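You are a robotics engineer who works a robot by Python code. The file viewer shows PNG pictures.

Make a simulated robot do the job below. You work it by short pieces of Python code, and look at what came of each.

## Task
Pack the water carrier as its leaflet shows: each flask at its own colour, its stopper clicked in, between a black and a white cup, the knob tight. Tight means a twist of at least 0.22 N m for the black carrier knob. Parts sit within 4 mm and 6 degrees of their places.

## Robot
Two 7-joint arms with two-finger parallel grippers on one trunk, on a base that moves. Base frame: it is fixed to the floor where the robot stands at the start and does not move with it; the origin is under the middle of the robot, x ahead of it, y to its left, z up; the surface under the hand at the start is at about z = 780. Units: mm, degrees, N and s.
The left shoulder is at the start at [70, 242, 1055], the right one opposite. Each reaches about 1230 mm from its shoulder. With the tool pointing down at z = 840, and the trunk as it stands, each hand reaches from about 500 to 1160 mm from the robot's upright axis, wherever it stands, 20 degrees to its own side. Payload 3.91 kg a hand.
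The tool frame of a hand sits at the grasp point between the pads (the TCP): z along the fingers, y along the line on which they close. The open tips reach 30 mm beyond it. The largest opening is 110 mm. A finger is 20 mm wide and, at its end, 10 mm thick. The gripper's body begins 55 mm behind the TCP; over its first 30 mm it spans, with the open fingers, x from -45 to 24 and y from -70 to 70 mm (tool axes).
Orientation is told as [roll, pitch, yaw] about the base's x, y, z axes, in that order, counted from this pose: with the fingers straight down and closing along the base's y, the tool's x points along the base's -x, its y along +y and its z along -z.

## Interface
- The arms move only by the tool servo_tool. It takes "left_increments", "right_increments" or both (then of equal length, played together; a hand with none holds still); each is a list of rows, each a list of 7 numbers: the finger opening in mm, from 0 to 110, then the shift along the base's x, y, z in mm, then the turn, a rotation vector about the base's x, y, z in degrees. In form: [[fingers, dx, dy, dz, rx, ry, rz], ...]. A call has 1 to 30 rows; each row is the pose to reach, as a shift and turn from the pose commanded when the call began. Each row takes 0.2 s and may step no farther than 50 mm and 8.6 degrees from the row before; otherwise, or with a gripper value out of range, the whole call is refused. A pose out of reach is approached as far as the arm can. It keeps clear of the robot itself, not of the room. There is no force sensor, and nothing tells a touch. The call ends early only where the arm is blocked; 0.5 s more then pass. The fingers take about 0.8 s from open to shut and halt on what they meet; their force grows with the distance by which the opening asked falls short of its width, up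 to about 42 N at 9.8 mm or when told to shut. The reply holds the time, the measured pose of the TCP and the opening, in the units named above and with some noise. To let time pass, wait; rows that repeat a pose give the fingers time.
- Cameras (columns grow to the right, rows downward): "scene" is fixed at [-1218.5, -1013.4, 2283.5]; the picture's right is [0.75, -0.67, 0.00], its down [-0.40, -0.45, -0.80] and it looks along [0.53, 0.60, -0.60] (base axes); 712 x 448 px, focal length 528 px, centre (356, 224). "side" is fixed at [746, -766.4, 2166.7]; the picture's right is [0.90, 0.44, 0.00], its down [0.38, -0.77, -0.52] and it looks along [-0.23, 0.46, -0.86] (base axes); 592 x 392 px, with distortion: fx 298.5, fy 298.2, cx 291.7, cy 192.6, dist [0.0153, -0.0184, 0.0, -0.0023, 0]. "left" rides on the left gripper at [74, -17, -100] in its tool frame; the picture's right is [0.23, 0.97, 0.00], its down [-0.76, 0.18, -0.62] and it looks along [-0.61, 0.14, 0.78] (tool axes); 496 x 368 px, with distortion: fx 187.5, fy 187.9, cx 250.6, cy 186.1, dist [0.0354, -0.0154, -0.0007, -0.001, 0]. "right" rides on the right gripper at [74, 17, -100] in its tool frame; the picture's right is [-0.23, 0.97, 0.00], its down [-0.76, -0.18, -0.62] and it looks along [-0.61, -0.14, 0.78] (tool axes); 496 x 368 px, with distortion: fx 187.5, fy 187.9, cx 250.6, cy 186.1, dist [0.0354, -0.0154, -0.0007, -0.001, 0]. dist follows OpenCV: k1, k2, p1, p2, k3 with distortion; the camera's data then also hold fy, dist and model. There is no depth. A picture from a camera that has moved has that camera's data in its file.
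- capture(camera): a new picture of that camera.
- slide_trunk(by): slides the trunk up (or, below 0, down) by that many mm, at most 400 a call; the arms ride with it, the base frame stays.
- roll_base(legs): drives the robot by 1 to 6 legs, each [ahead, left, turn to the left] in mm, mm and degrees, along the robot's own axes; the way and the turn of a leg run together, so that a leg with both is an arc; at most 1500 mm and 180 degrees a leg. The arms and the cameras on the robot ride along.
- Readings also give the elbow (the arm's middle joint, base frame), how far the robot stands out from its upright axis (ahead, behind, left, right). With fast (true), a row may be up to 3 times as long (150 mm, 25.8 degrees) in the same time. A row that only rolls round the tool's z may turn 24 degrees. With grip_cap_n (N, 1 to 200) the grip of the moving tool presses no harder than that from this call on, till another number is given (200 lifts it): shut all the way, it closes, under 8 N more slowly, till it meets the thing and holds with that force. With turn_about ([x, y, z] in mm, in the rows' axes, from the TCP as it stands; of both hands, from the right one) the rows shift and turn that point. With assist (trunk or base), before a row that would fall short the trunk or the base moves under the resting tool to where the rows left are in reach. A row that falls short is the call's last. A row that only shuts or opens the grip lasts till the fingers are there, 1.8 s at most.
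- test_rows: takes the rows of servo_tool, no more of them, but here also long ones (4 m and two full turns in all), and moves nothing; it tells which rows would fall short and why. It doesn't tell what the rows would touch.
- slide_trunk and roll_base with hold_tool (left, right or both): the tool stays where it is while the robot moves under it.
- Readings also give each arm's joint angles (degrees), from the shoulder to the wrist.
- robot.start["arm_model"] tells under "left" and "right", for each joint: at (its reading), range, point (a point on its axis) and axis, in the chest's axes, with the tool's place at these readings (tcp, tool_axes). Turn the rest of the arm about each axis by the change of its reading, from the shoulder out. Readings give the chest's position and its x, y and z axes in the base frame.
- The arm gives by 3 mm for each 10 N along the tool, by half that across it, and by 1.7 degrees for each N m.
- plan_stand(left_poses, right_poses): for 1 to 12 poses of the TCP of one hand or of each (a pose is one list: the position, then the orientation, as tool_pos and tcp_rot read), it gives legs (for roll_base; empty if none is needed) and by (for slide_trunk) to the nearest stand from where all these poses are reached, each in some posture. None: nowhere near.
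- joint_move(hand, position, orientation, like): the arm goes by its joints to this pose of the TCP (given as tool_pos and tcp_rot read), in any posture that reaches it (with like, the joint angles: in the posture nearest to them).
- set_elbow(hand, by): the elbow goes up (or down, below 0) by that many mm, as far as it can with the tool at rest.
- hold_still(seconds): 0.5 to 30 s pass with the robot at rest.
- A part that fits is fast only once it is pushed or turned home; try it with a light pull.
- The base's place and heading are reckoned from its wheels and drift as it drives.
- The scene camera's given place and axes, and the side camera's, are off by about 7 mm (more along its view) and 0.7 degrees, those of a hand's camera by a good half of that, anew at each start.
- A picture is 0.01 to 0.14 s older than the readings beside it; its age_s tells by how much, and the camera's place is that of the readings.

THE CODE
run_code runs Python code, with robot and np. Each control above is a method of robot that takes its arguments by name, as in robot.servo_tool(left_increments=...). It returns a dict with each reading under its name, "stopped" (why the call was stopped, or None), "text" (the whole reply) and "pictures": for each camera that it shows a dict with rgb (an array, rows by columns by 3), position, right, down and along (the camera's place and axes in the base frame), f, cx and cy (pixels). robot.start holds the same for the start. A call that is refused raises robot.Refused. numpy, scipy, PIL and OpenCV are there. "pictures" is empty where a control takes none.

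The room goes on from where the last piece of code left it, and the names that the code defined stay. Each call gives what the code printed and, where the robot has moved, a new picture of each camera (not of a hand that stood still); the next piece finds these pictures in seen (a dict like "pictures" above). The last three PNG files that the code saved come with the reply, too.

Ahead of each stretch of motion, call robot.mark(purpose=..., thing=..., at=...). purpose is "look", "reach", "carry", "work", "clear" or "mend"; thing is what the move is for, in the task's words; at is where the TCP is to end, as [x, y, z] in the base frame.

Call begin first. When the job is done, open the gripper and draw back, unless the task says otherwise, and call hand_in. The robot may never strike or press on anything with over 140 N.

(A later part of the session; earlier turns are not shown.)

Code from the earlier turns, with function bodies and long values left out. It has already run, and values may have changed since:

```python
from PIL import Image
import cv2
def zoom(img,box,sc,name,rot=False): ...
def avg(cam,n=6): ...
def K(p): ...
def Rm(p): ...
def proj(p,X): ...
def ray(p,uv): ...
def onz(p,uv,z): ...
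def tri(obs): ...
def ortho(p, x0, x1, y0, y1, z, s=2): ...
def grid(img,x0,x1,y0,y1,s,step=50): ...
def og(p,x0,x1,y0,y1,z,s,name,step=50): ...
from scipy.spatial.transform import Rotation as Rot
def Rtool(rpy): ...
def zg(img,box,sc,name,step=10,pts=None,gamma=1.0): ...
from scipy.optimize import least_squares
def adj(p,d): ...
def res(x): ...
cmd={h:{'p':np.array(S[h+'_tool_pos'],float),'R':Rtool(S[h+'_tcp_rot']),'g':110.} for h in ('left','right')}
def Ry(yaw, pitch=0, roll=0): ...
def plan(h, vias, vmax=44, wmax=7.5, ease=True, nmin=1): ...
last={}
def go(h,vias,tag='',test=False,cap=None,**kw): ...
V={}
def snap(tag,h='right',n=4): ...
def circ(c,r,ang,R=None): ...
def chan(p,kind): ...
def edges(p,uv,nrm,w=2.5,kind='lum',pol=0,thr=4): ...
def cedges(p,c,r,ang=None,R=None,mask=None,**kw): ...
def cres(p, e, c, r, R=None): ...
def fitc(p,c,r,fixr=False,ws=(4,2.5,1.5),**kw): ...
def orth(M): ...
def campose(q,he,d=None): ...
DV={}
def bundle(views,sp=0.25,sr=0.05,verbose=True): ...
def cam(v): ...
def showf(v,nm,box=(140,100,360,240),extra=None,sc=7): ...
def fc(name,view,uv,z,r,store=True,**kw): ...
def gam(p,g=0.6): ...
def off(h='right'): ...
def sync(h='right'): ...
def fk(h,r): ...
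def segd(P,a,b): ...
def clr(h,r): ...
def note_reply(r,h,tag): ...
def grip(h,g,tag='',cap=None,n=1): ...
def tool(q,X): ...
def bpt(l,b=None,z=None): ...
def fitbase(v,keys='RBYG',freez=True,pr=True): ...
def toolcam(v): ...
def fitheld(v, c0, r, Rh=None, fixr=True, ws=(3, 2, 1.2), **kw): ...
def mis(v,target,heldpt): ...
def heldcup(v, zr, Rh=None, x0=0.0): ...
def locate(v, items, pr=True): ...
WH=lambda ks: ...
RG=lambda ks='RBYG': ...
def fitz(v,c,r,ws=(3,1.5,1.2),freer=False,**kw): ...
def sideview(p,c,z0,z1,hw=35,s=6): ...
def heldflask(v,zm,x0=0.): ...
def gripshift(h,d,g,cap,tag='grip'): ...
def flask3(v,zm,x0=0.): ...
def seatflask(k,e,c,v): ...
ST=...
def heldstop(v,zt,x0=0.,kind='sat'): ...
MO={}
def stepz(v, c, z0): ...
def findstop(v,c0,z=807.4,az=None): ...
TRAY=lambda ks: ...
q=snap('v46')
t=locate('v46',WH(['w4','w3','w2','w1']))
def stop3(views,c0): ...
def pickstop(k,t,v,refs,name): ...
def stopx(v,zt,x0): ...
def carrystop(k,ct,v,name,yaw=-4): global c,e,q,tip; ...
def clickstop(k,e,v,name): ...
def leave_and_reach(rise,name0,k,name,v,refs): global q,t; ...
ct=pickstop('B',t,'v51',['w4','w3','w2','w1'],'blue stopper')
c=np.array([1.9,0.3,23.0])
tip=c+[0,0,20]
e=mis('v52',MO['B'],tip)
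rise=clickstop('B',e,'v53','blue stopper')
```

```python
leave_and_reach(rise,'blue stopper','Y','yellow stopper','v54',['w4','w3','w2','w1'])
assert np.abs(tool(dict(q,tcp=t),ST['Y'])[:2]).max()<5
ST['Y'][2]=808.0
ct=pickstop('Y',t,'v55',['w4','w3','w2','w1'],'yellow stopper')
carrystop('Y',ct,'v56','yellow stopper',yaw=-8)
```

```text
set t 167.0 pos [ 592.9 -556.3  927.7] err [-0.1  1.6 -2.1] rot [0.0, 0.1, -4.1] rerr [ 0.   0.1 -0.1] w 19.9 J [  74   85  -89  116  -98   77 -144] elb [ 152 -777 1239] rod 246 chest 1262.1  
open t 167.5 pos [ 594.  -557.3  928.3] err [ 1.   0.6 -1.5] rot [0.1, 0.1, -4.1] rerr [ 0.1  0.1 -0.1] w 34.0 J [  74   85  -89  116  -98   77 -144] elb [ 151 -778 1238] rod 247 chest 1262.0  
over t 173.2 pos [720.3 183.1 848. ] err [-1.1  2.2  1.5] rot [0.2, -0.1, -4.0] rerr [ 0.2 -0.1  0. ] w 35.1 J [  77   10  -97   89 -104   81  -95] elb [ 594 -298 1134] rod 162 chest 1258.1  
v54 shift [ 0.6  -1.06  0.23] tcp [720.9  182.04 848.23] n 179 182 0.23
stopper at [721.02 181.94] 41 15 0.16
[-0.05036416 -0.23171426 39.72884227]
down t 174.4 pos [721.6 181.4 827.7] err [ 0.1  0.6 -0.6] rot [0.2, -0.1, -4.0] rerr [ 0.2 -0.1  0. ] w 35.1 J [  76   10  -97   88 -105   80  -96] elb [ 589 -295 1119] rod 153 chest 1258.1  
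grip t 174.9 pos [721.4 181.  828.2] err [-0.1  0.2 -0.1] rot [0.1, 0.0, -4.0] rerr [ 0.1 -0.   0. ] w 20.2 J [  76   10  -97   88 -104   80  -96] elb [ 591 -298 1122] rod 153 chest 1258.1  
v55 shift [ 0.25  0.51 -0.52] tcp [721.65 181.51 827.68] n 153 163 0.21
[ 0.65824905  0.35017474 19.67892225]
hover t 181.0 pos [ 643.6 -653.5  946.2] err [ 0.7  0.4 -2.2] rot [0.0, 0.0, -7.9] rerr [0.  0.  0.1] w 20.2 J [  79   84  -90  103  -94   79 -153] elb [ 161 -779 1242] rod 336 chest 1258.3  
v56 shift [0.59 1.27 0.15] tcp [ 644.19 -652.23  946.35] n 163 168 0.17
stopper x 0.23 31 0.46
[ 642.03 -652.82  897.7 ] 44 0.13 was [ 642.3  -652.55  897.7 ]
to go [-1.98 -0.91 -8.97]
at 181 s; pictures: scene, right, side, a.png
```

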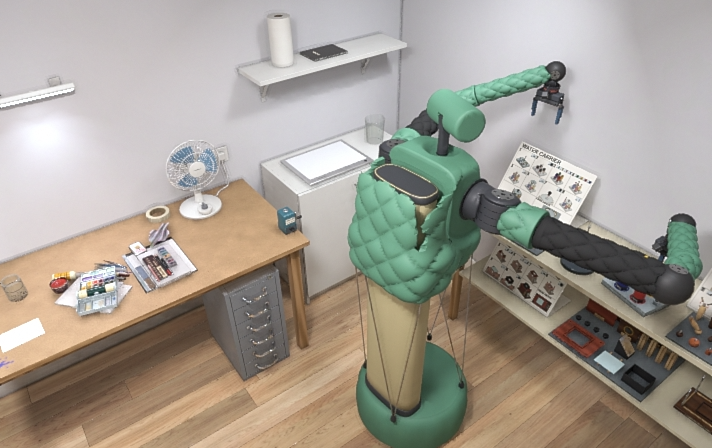

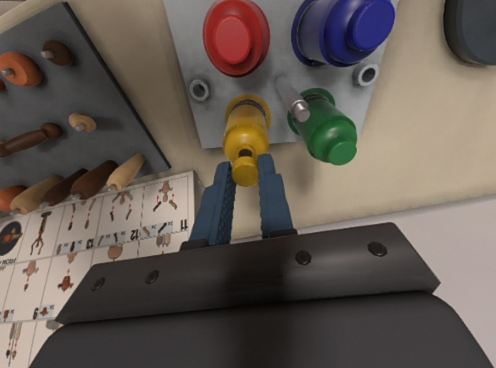

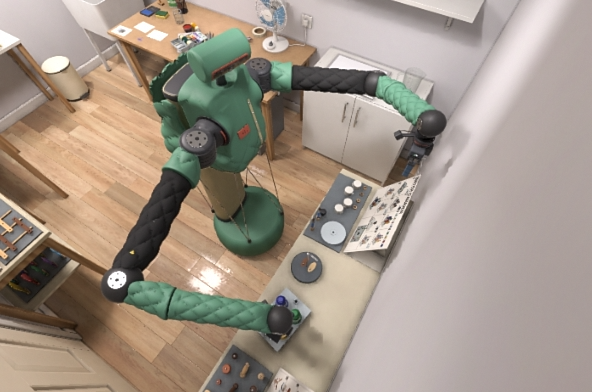

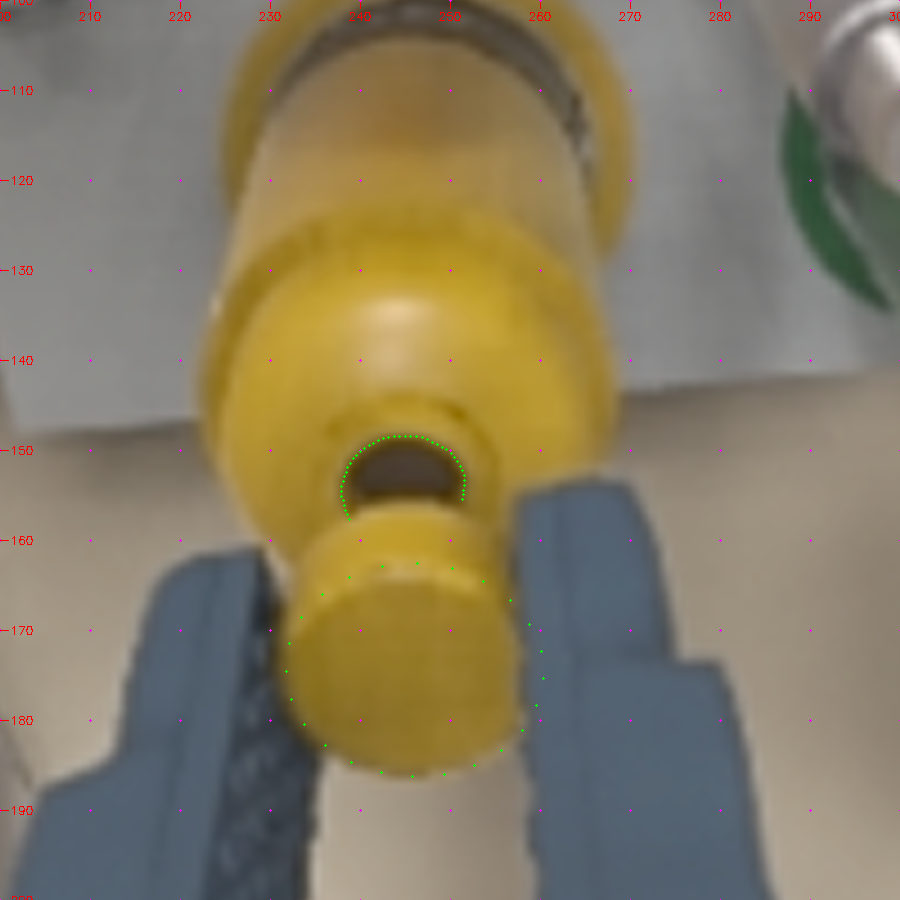

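```python
c=np.array([0.4,0.2,19.7]); tip=c+[0,0,20]; e=mis('v56',MO['Y'],tip)
rise=clickstop('Y',e,'v57','yellow stopper')
```

```text
to go [-1.8  -0.84 -8.95]
start t 182.5 pos [ 640.6 -653.1  932. ] err [-0.5  1.7 -2.9] rot [0.0, 0.0, -7.9] rerr [0.  0.  0.1] w 20.2 J [  78   84  -90  103  -94   78 -153] elb [ 157 -778 1241] rod 331 chest 1258.3  
v57a shift [-0.78  0.61  1.87] tcp [ 639.82 -652.49  933.87] n 167 177 0.17
to go [ 2.57 -0.58  3.53]
step (np.float64(48.56), 26)
press t 184.2 pos [ 644.5 -652.9  924.1] err [2.4 2.1 5.2] rot [0.1, -0.2, -7.8] rerr [ 0.1 -0.2  0.2] w 20.2 J [  77   84  -90  102  -95   76 -153] elb [ 164 -775 1238] rod 325 chest 1258.4  
v57b shift [0.99 0.46 0.08] tcp [ 645.49 -652.44  924.18] n 156 164 0.15
to go [-3.24 -0.68 13.23]
stopper x -0.09 31 0.34
pull t 185.3 pos [ 642.5 -654.2  927.8] err [ 0.4  0.8 -0.3] rot [0.1, -0.1, -7.9] rerr [ 0.1 -0.1  0.1] w 20.2 J [  77   84  -90  103  -95   77 -153] elb [ 161 -776 1237] rod 329 chest 1257.9  
v57c shift [-0.17  0.07  0.63] tcp [ 642.33 -654.13  928.43] n 153 160 0.17
step below the stopper top: pressed 32.370000000000005 pulled 33.019999999999996 rise 4.257737320318938
at 185 s; pictures: scene, right, side, a.png
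```

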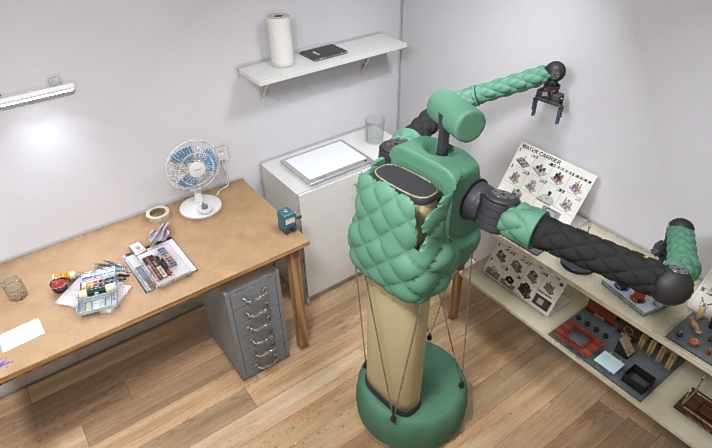

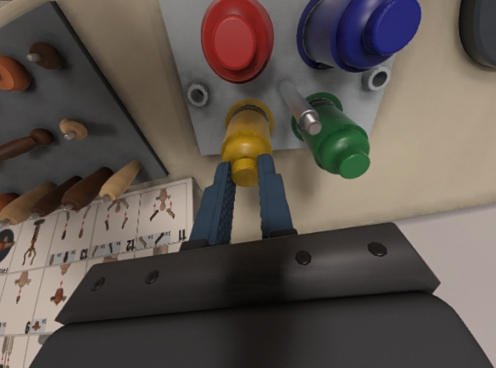

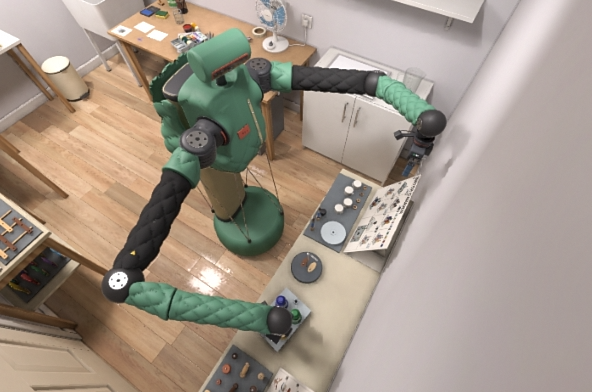

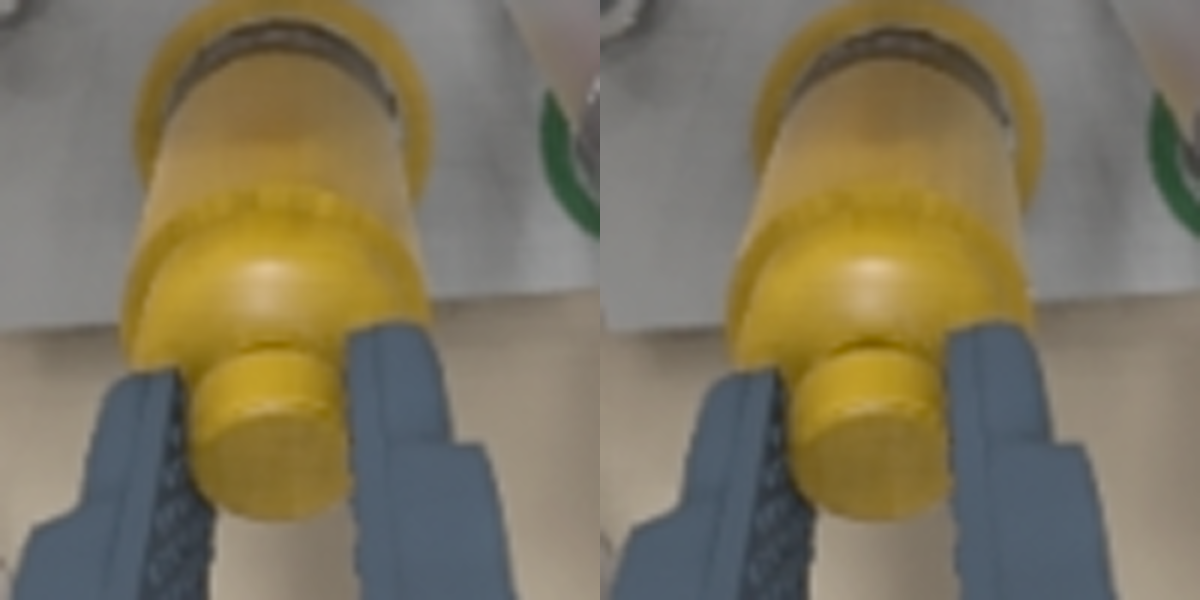

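```python
def crop(v,box,sc,g=1.0,st=None):
    im=V[v]['rgb'][box[1]:box[3],box[0]:box[2]].astype(np.float32)
    if st: im=np.clip((im-st[0])*255/(st[1]-st[0]),0,255)
    return cv2.resize(im.astype(np.uint8),None,fx=sc,fy=sc,interpolation=cv2.INTER_CUBIC)
snap('v57d',n=10)
Image.fromarray(np.hstack([crop(v,(218,120,275,195),9,st=(20,190)) for v in('v56','v57a','v57b')])).save('a.png')
Image.fromarray(np.hstack([crop(v,(218,120,275,195),9,st=(20,190)) for v in('v57d','v49c','v45')])).save('b.png')
sc=avg('scene',6); sd=avg('side',6)
zg(sd['rgb'],(255,290,315,350),16,'c.png')
```

```text
at 185 s; pictures: a.png, b.png, c.png
```

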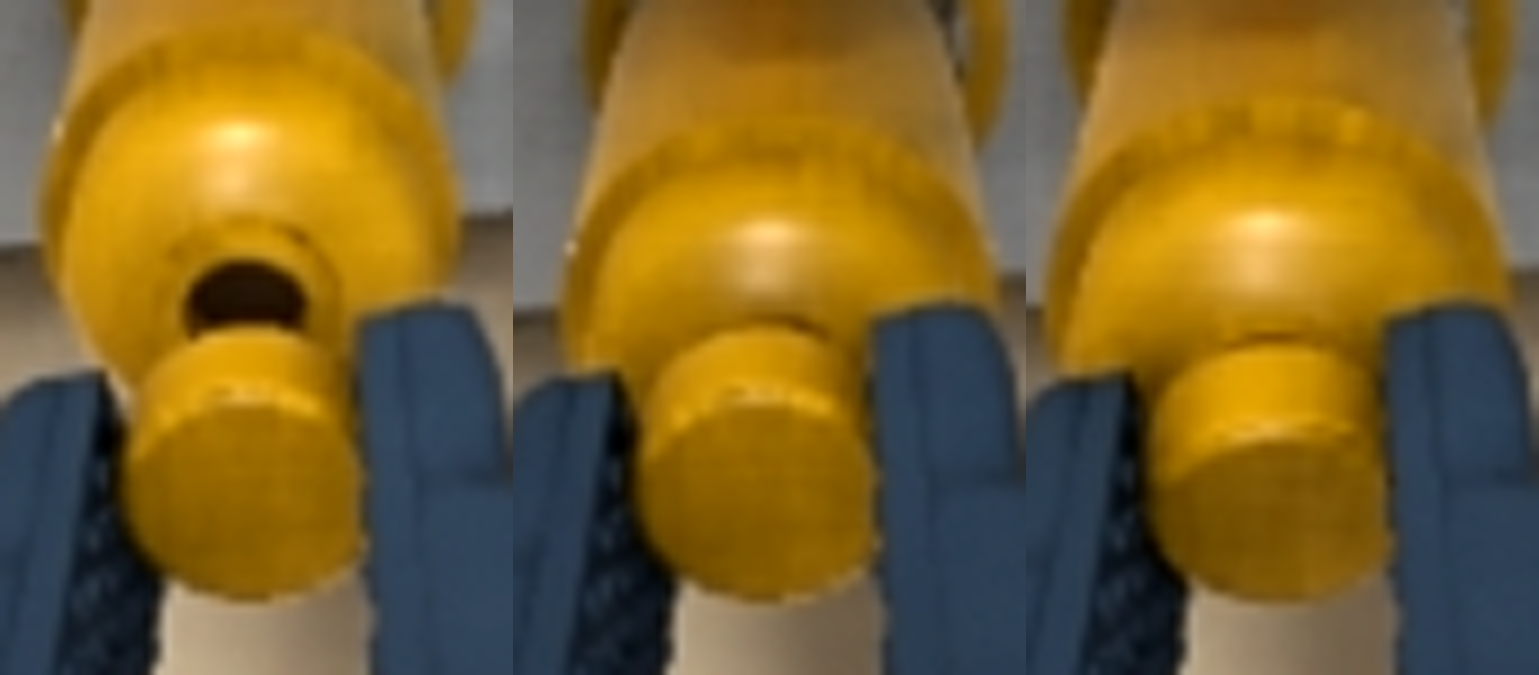

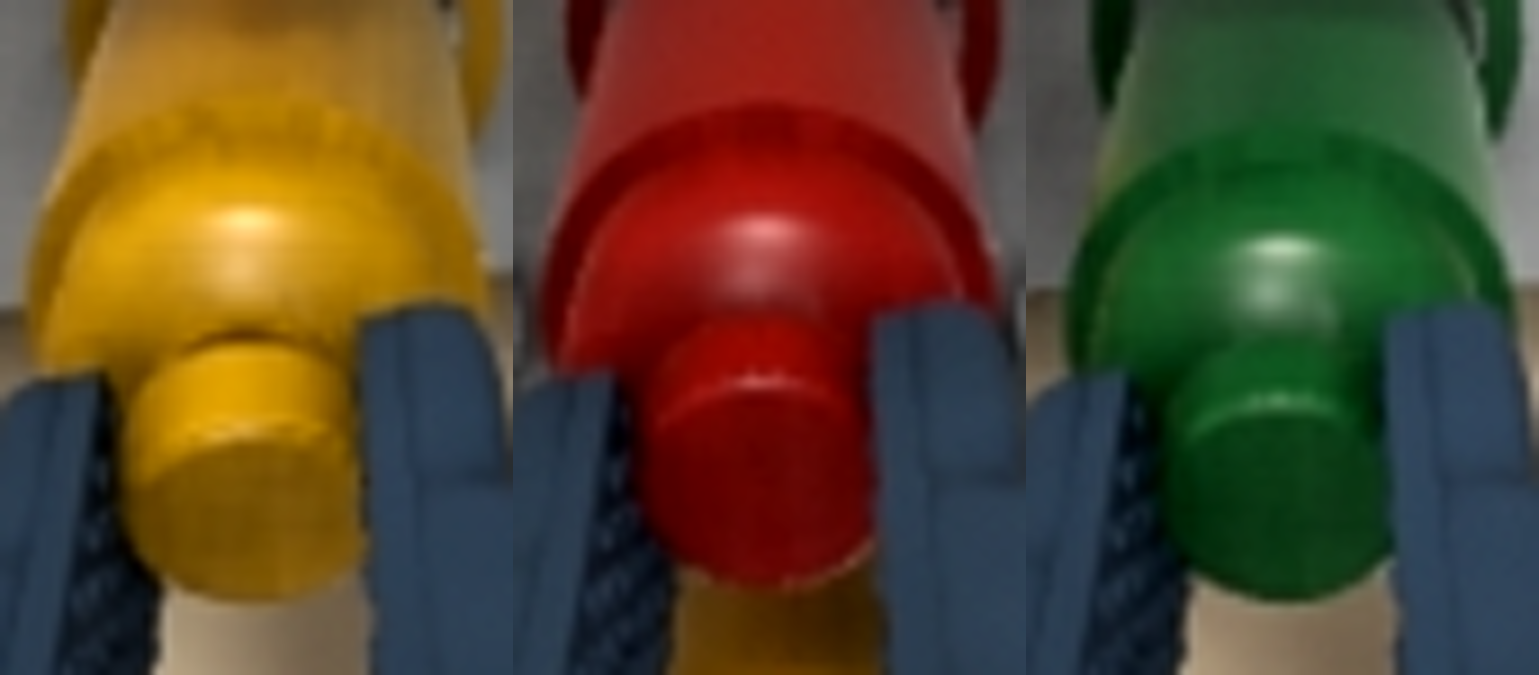

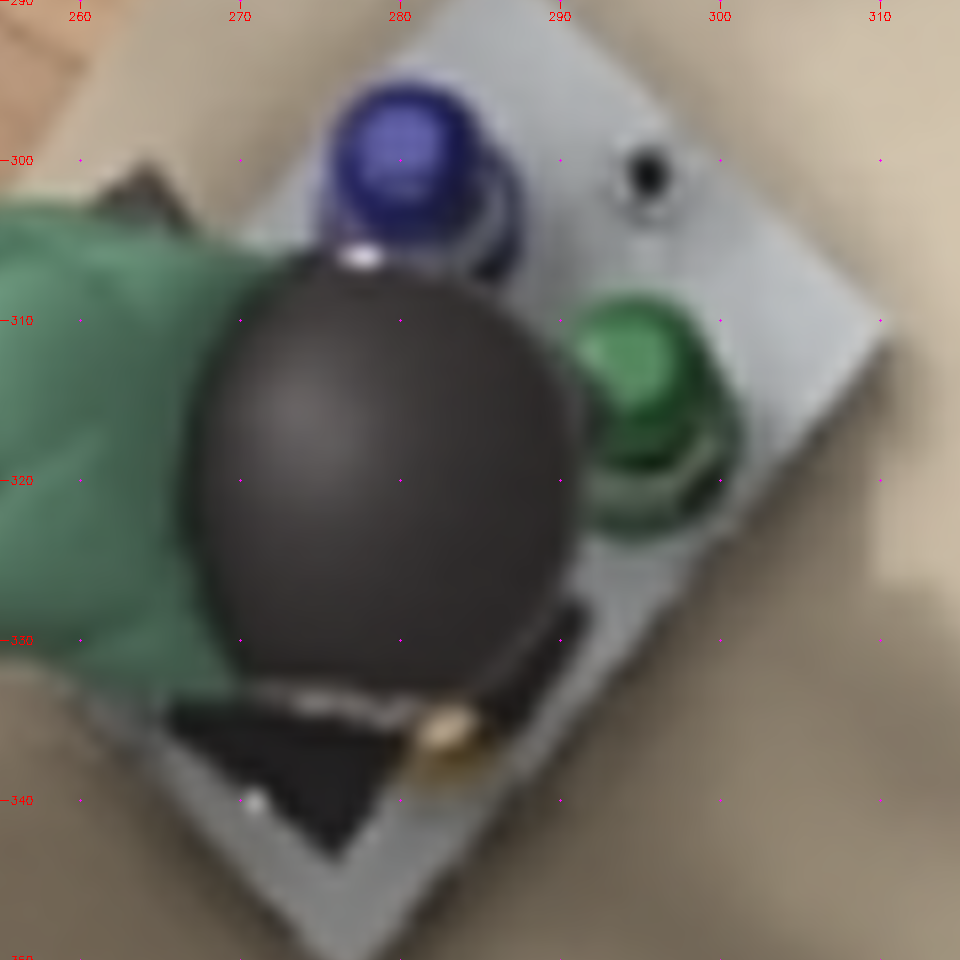

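```python
def Rt(a): return Rot.from_euler('y',a,degrees=True).as_matrix()
def stoppose(v,x0,z0,a0):
    p=toolcam(v); x=np.array([x0,z0,a0,0.2]); I=gam(V[v],1.0)
    for w in(2.5,1.5,1.2):
        def parts(x):
            R=Rt(x[2]); c=np.array([x[0],x[3],x[1]])
            return [(c+R[:,2]*0.3,10.7,np.arange(130,231,4.),R),(c,10.1,np.arange(-70,41,4.),R),(c+R[:,2]*8.6,10.7,np.arange(-55,31,4.),R)]
        E=[cedges(p,cc,r,ang=a,R=R,w=w,kind=k,pol=pl,thr=1.5) for (cc,r,a,R),k,pl in zip(parts(x),('sat','lum','lum'),(-1,1,-1))]
        s=least_squares(lambda x:np.concatenate([cres(p,e,cc,r,R) for e,(cc,r,a,R) in zip(E,parts(x)) if len(e)]+[[(x[1]-z0)*1.0]]),x,loss='cauchy',f_scale=0.3); x=s.x
    print(v,'stopper x,z,tilt,y',np.round(x,2),[len(e) for e in E],round(np.sqrt(np.mean(s.fun**2)),2)); return x,E
def flaskpose(v,k):
    p=cam(v); d=None
    x=np.r_[MO[k][:2],MO[k][:2]]
    for w in(4,2.5,1.5):
        a0=np.degrees(np.arctan2(*(p['position'][:2]-x[:2])[::-1]))
        e1=cedges(p,[x[0],x[1],879.2],21.7,ang=a0+np.r_[np.arange(-100,-55,3.),np.arange(-55,50,4.),np.arange(50,90,3.)],w=w,kind='rgb',thr=1.5)
        e2=cedges(p,[x[2],x[3],822.3],21.6,ang=a0+np.arange(-60,61,4.),w=w,kind='sat',pol=-1)
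        s=least_squares(lambda x:np.r_[cres(p,e1,np.r_[x[:2],879.2],21.7),cres(p,e2,np.r_[x[2:],822.3],21.6)],x,loss='cauchy',f_scale=0.3); x=s.x
    print(v,'flask top step',np.round(x[:2],2),'bottom step',np.round(x[2:],2),len(e1),len(e2),round(np.sqrt(np.mean(s.fun**2)),2),'tcp',np.round(V[v]['tcp']+DV[v][:3],2)); return x,np.vstack([e1,e2])
locate('v57d',RG())
for v,a in(('v56',0),('v57a',0),('v57b',12),('v57d',12)):
    x,E=stoppose(v,0.4 if a==0 else -1,19.7,a); f,ef=flaskpose(v,'Y')
zg(V['v57d']['rgb'],(215,100,280,195),12,'a.png',pts=np.vstack(E+[ef]))
```

```text
v57d shift [-0.16  0.08  0.62] tcp [ 642.34 -654.12  928.42] n 156 163 0.18
v56 stopper x,z,tilt,y [ 3.78 14.07  7.64  1.29] [25, 23, 20] 0.73
v56 flask top step [ 642.09 -652.74] bottom step [ 642.3  -653.15] 56 30 0.3 tcp [ 644.19 -652.23  946.35]
v57a stopper x,z,tilt,y [ 3.39 14.62  7.06  1.14] [25, 23, 22] 0.65
v57a flask top step [ 642.13 -652.68] bottom step [ 642.39 -653.24] 51 31 0.4 tcp [ 639.82 -652.49  933.87]
v57b stopper x,z,tilt,y [ 3.68 11.6  17.79  1.49] [24, 20, 22] 1.01
v57b flask top step [ 642.36 -651.77] bottom step [ 642.33 -652.23] 53 31 0.27 tcp [ 645.49 -652.44  924.18]
v57d stopper x,z,tilt,y [ 4.16 10.88 18.05  1.68] [24, 21, 22] 1.1
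v57d flask top step [ 640.58 -653.78] bottom step [ 641.8 -652.7] 53 31 0.38 tcp [ 642.34 -654.12  928.42]
at 185 s; pictures: a.png
```

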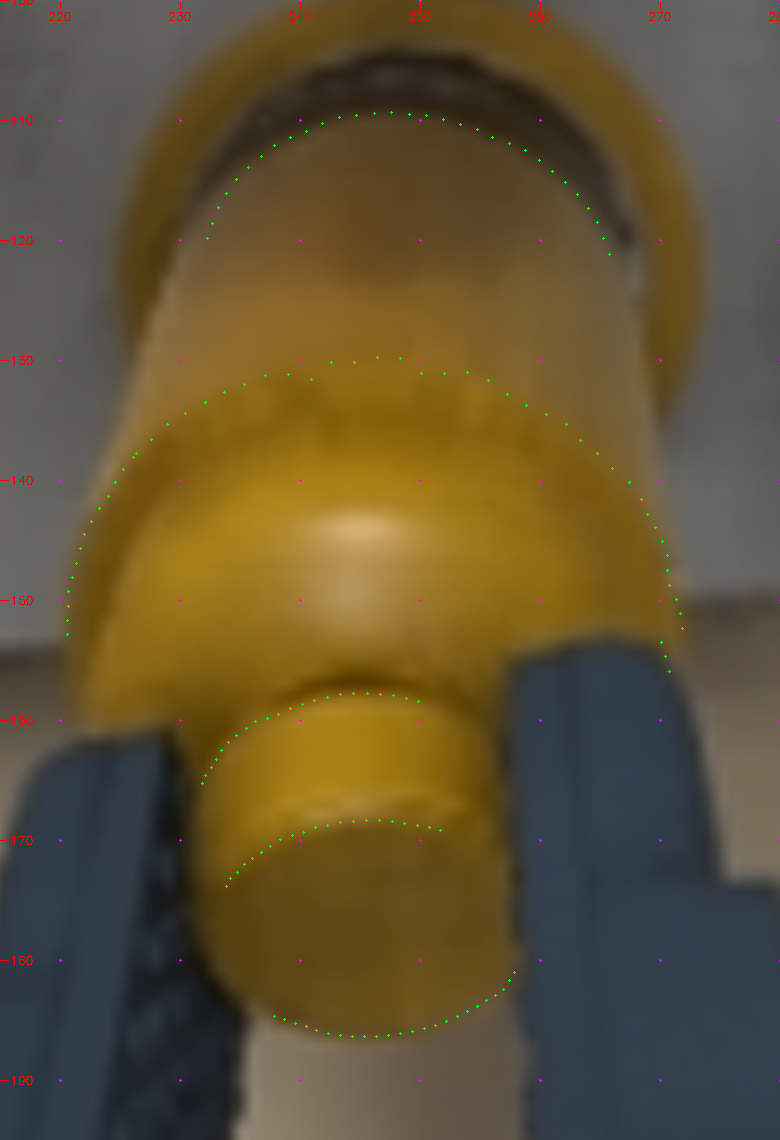

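```python
robot.mark(purpose='mend',thing='yellow stopper',at=[644,-652.8,926])
p0=cmd['right']['p']
go('right',[(p0+[1.0,0.8,-2.2],)],'set',vmax=4,ease=False)
grip('right',30,'ease')
q=snap('v58',n=8); t=locate('v58',RG())
x,E=stoppose('v58',1,19.7,3); f,ef=flaskpose('v58','Y')
Image.fromarray(np.hstack([crop(v,(218,120,275,195),9,st=(20,190)) for v in('v57a','v58','v45')])).save('a.png')
```

```text
set t 185.9 pos [ 643.8 -653.3  926.5] err [0.7 0.9 0.6] rot [0.1, 0.0, -7.9] rerr [ 0.1 -0.   0.1] w 20.2 J [  77   84  -90  103  -95   77 -153] elb [ 161 -772 1235] rod 328 chest 1258.0  
ease t 186.5 pos [ 643.5 -653.1  926.6] err [0.4 1.1 0.7] rot [0.2, 0.0, -7.9] rerr [ 0.2 -0.   0.1] w 30.4 J [  77   84  -90  103  -95   77 -153] elb [ 161 -772 1235] rod 328 chest 1258.0  
v58 shift [-0.48  0.04 -0.63] tcp [ 643.02 -653.06  925.97] n 161 167 0.18
v58 stopper x,z,tilt,y [-0.13 18.15  4.09  0.7 ] [26, 21, 22] 0.35
v58 flask top step [ 642.73 -652.19] bottom step [ 643.   -652.52] 51 31 0.3 tcp [ 643.02 -653.06  925.97]
at 186 s; pictures: scene, right, side, a.png
```

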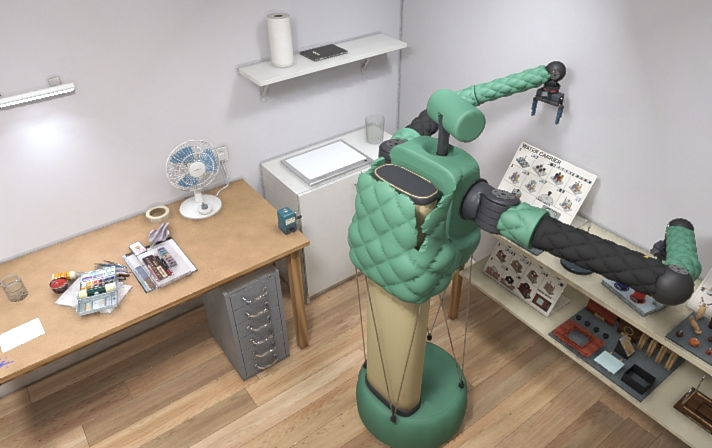

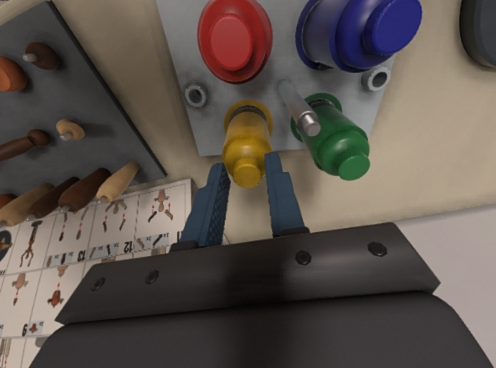

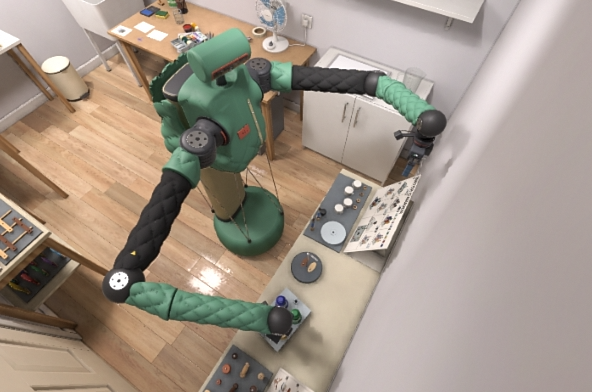

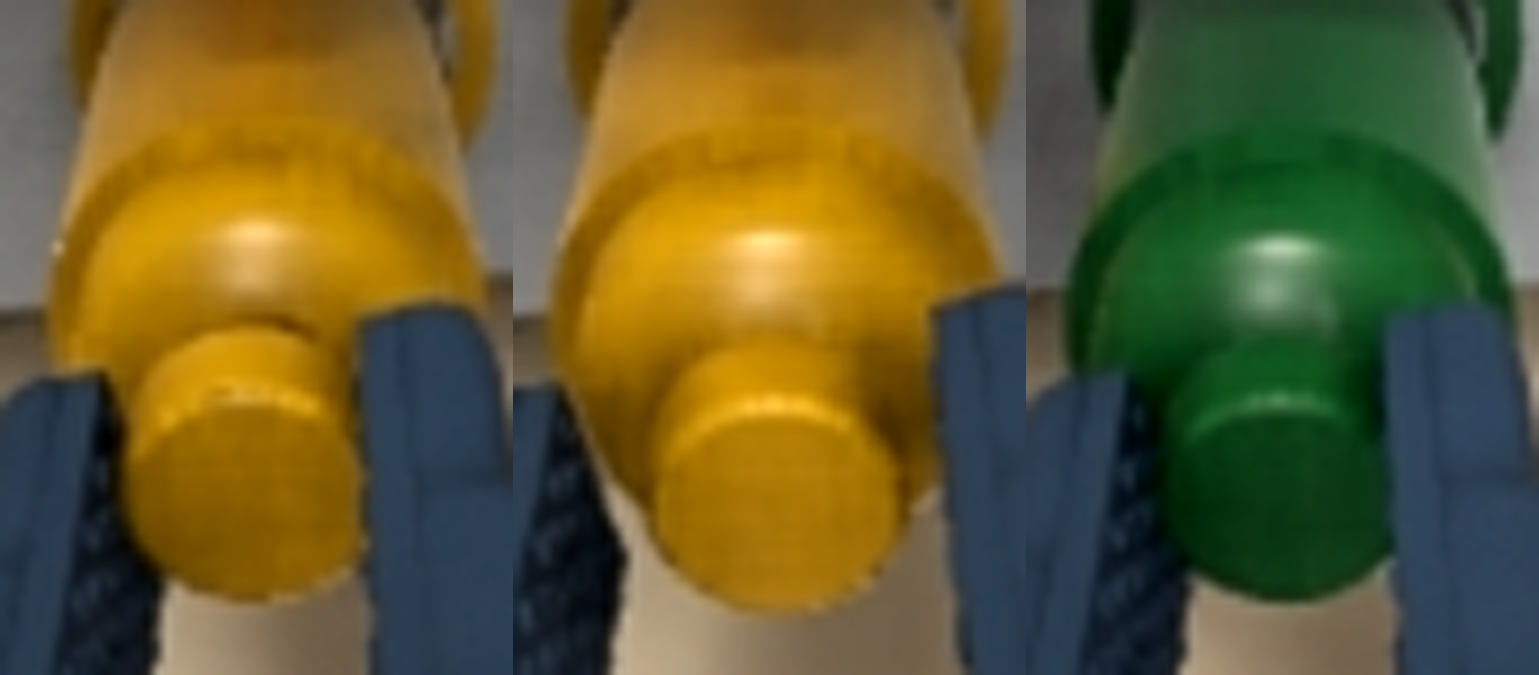

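```python
robot.mark(purpose='work',thing='yellow stopper',at=[643,-652.5,926.5])
gripshift('right',[0,0.4,1.2],0,200)
q=snap('v59'); t0=locate('v59',RG()); c=stopx('v59',t0[2]-905.8,-1); print(stepz('v59',c,c[2]+28.5),c)
p0=cmd['right']['p']
go('right',[(p0+[0,0,-8.5],)],'press',vmax=2.5,ease=False)
snap('v59b'); tb=locate('v59b',RG()); z1=stepz('v59b',c,c[2]+28.5); stopx('v59b',c[2],c[0])
over=last['right'][0][2]-cmd['right']['p'][2]
go('right',[(cmd['right']['p']+[0,0,over+4],)],'pull',vmax=5)
snap('v59c'); tc=locate('v59c',RG()); z2=stepz('v59c',c,c[2]+28.5); rise=tc[2]-tb[2]
print('step below the stopper top: pressed',z1[0]-c[2],'pulled',z2[0]-c[2],'rise',rise)
Image.fromarray(np.hstack([crop(v,(218,100,275,195),9,st=(20,190)) for v in('v59','v59b','v59c')])).save('a.png')
```

```text
grip t 187.0 pos [ 642.9 -651.9  927. ] err [-0.2  1.9 -0.1] rot [0.2, 0.1, -7.8] rerr [0.2 0.1 0.2] w 20.4 J [  77   84  -90  103  -94   77 -153] elb [ 161 -772 1235] rod 328 chest 1258.0  
v59 shift [ 0.14 -0.78  0.74] tcp [ 643.04 -652.68  927.74] n 158 166 0.14
stopper x -1.97 31 0.44
(np.float64(54.16), 29) [-1.97332229  0.3        21.94494571]
press t 188.1 pos [ 643.9 -652.5  924. ] err [0.8 1.3 5.4] rot [0.0, 0.1, -7.8] rerr [0.  0.1 0.2] w 20.4 J [  80   84  -94  102  -94   76 -153] elb [ 167 -777 1243] rod 326 chest 1258.6  
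v59b shift [-0.47  0.12  0.99] tcp [ 643.43 -652.38  924.99] n 160 168 0.15
stopper x -2.0 31 0.47
pull t 189.3 pos [ 642.7 -652.   929.1] err [-0.4  1.8  1.1] rot [0.1, 0.1, -7.8] rerr [0.1 0.1 0.2] w 20.4 J [  80   84  -94  103  -94   77 -153] elb [ 162 -776 1238] rod 327 chest 1257.5  
v59c shift [-0.03 -0.1  -0.13] tcp [ 642.67 -652.1   928.97] n 159 173 0.14
step below the stopper top: pressed 30.105054291651342 pulled 30.435054291651348 rise 3.9825817113171524
at 189 s; pictures: scene, right, side, a.png
```

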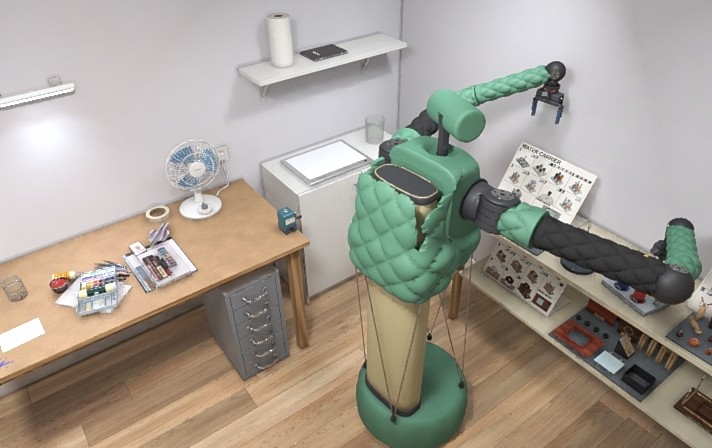

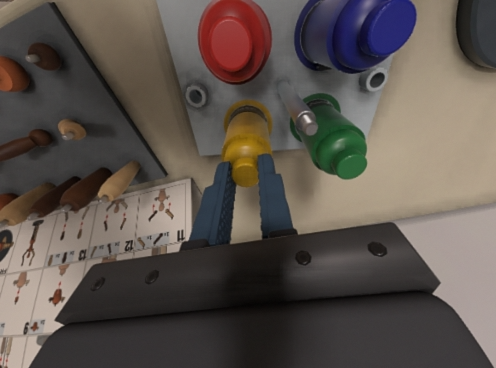

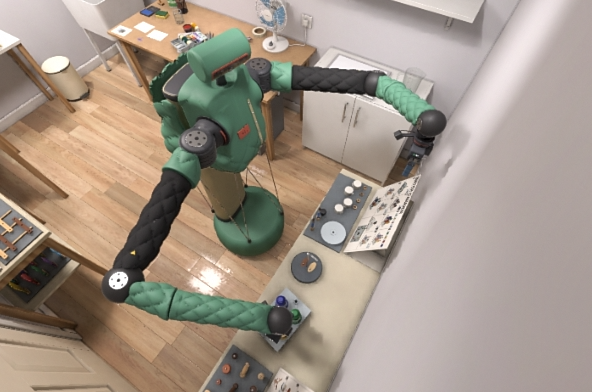

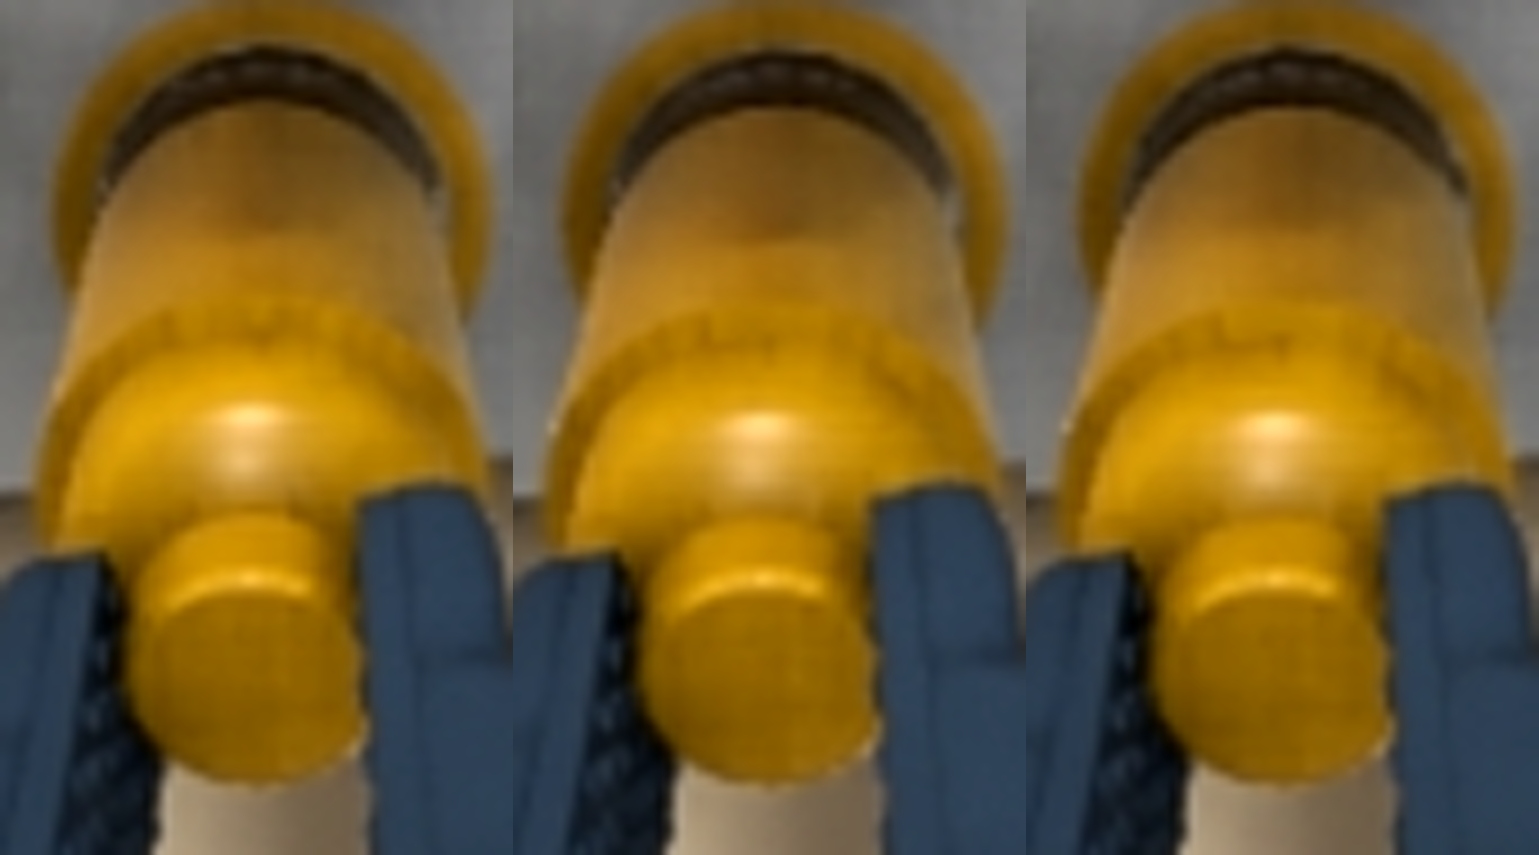

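```python
c2=stopx('v59b',tb[2]-905.7,0); print(stepz('v59b',c2,c2[2]+28.5)[0]-c2[2],stepz('v59c',c2,c2[2]+28.5)[0]-c2[2])
p0=cmd['right']['p']
go('right',[(p0+[0,0,-rise+0.3],)],'set',vmax=4,ease=False)
robot.mark(purpose='clear',thing='yellow stopper',at=(p0+[0,0,45]).tolist())
grip('right',36,'open')
q=snap('v60',n=8); t=locate('v60',RG())
def stop4(views,c0):
    x=np.array(c0,float)
    for w in(3,2,1.2):
        E=[]
        for v in views:
            p=cam(v); E.append((p,cedges(p,x,10.0,w=w,kind='rgb',thr=2)))
        s=least_squares(lambda x:np.concatenate([cres(p,e,x,10.0) for p,e in E]),x,loss='cauchy',f_scale=0.3); x=s.x
    print(np.round(x,2),round(np.sqrt(np.mean(s.fun**2)),2)); return x
for k,vs in(('G',['v48','v52','v56','v60']),('R',['v52','v53c','v56','v60']),('B',['v56','v60'])): print(k); stop4(vs,MO[k]+[0,0,8])
Image.fromarray(np.hstack([crop(v,(218,100,275,195),9,st=(20,190)) for v in('v58','v60','v45')])).save('a.png')
Image.fromarray(np.hstack([sideview(cam(v),MO[k],865,925,hw=26,s=8) for v,k in(('v60','G'),('v60','B'),('v53c','R'),('v60','Y'))])).save('b.png')
```

```text
stopper x 0.1 31 0.38
28.112149203970624 28.23214920397063
set t 189.8 pos [ 643.8 -651.8  924.9] err [0.7 2.  0.6] rot [0.2, 0.2, -7.8] rerr [0.2 0.2 0.2] w 20.4 J [  80   84  -94  103  -94   76 -153] elb [ 166 -776 1240] rod 327 chest 1257.6  
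open t 190.7 pos [ 643.9 -650.7  923.5] err [ 0.8  3.1 -0.8] rot [0.3, 0.2, -7.8] rerr [0.3 0.2 0.2] w 36.4 J [  80   84  -94  103  -94   76 -153] elb [ 168 -777 1240] rod 326 chest 1257.5  
v60 shift [-0.09 -1.23  0.55] tcp [ 643.81 -651.93  924.05] n 164 170 0.15
G
[ 664.63 -577.77  907.42] 0.54
R
[ 568.62 -630.23  907.29] 0.55
B
[ 589.64 -558.39  910.68] 0.51
at 191 s; pictures: scene, right, side, a.png, b.png
```

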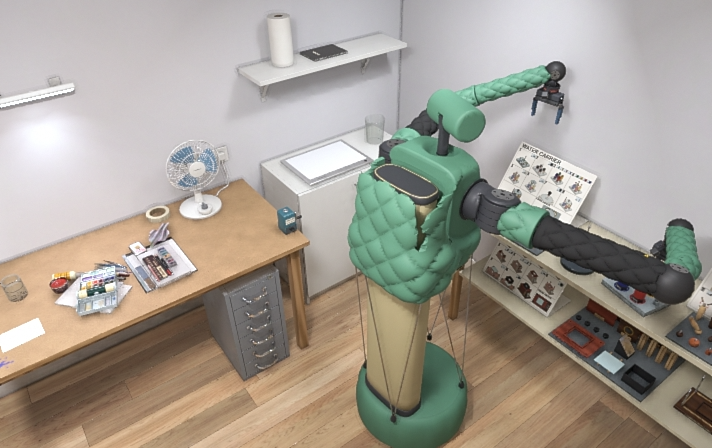

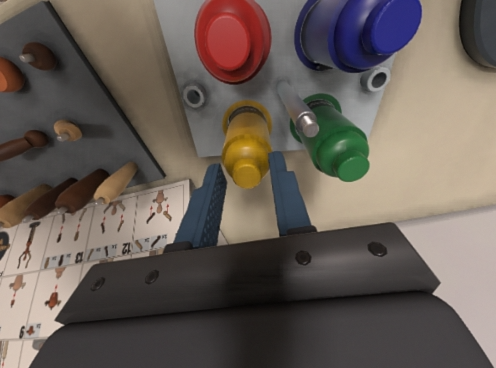

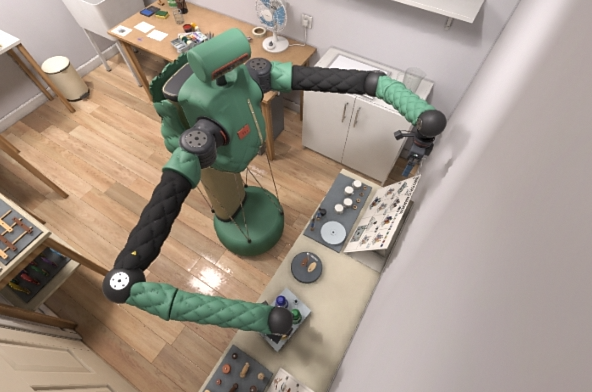

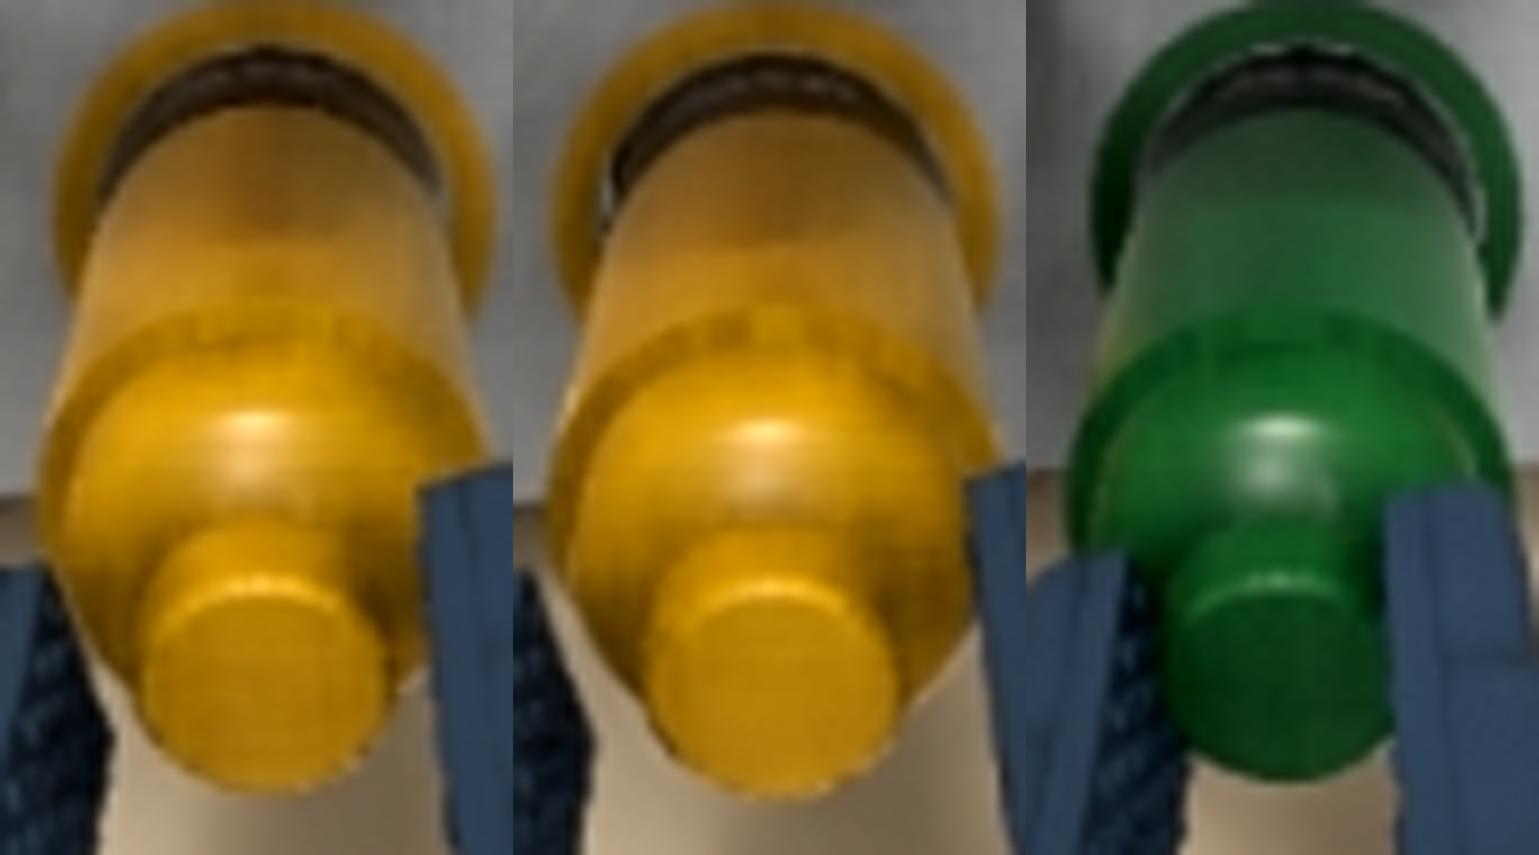

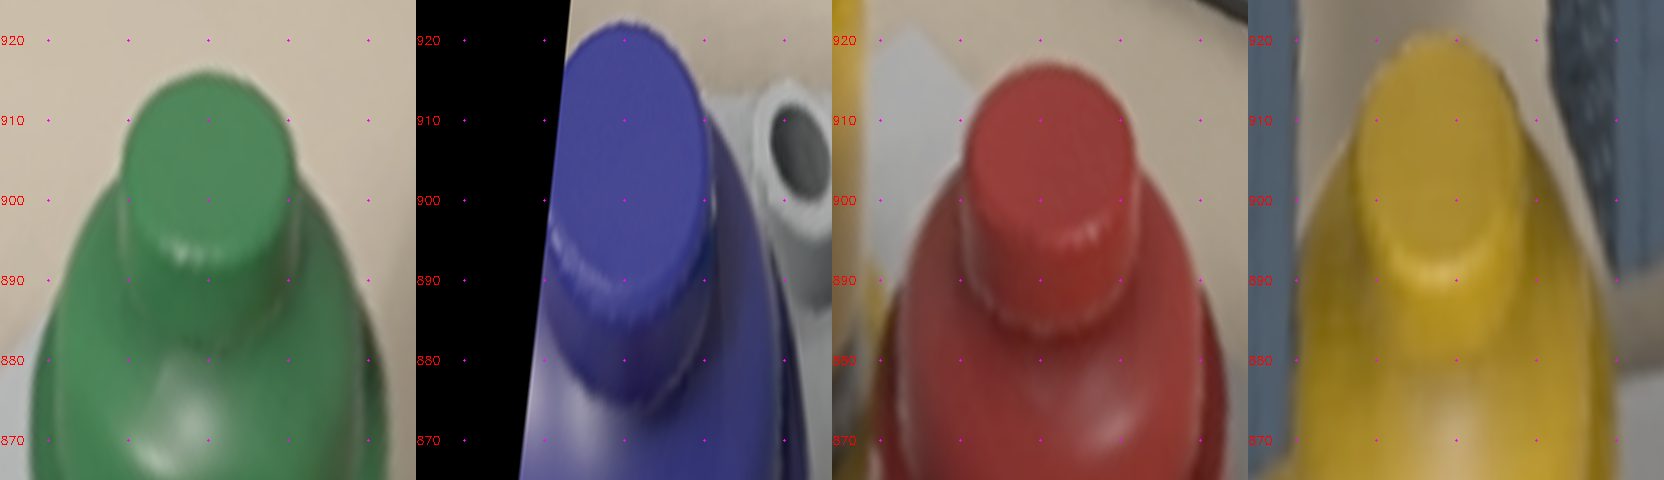

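```python
def stopheight(v,k):
    p=cam(v); x=np.r_[MO[k][:2],905.5]
    for w in(4,2.5,1.5):
        a0=np.degrees(np.arctan2(*(p['position'][:2]-x[:2])[::-1]))
        e1=cedges(p,[x[0],x[1],879.2],21.7,ang=a0+np.arange(-95,96,3.),w=w,kind='rgb',thr=1.5)
        e2=cedges(p,x,10.7,ang=a0+180+np.arange(-60,61,3.),w=w,kind='rgb',thr=1.5)
        s=least_squares(lambda x:np.r_[cres(p,e1,np.r_[x[:2],879.2],21.7),cres(p,e2,x,10.7)],x,loss='cauchy',f_scale=0.3); x=s.x
    print(k,v,np.round(x,2),len(e1),len(e2),round(np.sqrt(np.mean(s.fun**2)),2)); return x,np.vstack([e1,e2])
FT={}
for k,vs in(('G',['v48','v56','v60']),('R',['v52','v53c']),('B',['v56','v57d','v58','v60']),('Y',['v58','v60'])):
    for v in vs:
        try: x,E=stopheight(v,k); FT[k]=x
        except Exception as ex: print(k,v,'no fit')
x,E=stopheight('v56','B')
zg(V['v56']['rgb'],(280,0,410,90),10,'a.png',pts=E,gamma=0.7)
```

```text
G v48 [ 664.81 -577.85  906.54] 63 41 0.2
G v56 [ 664.82 -577.91  906.39] 56 41 0.32
G v60 [ 664.78 -578.05  906.66] 53 41 0.19
R v52 [ 567.97 -630.75  906.57] 64 41 0.16
R v53c [ 567.98 -630.66  906.5 ] 64 41 0.25
B v56 [ 590.15 -556.25  906.49] 44 39 0.15
B v57d [ 590.17 -556.43  906.49] 41 38 0.17
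B v58 [ 590.23 -556.48  906.62] 40 37 0.13
B v60 [ 590.16 -556.52  906.68] 40 36 0.15
Y v58 [ 642.74 -652.24  907.67] 58 41 0.26
Y v60 [ 643.32 -650.96  906.61] 64 41 0.29
B v56 [ 590.15 -556.25  906.49] 44 39 0.15
at 191 s; pictures: a.png
```

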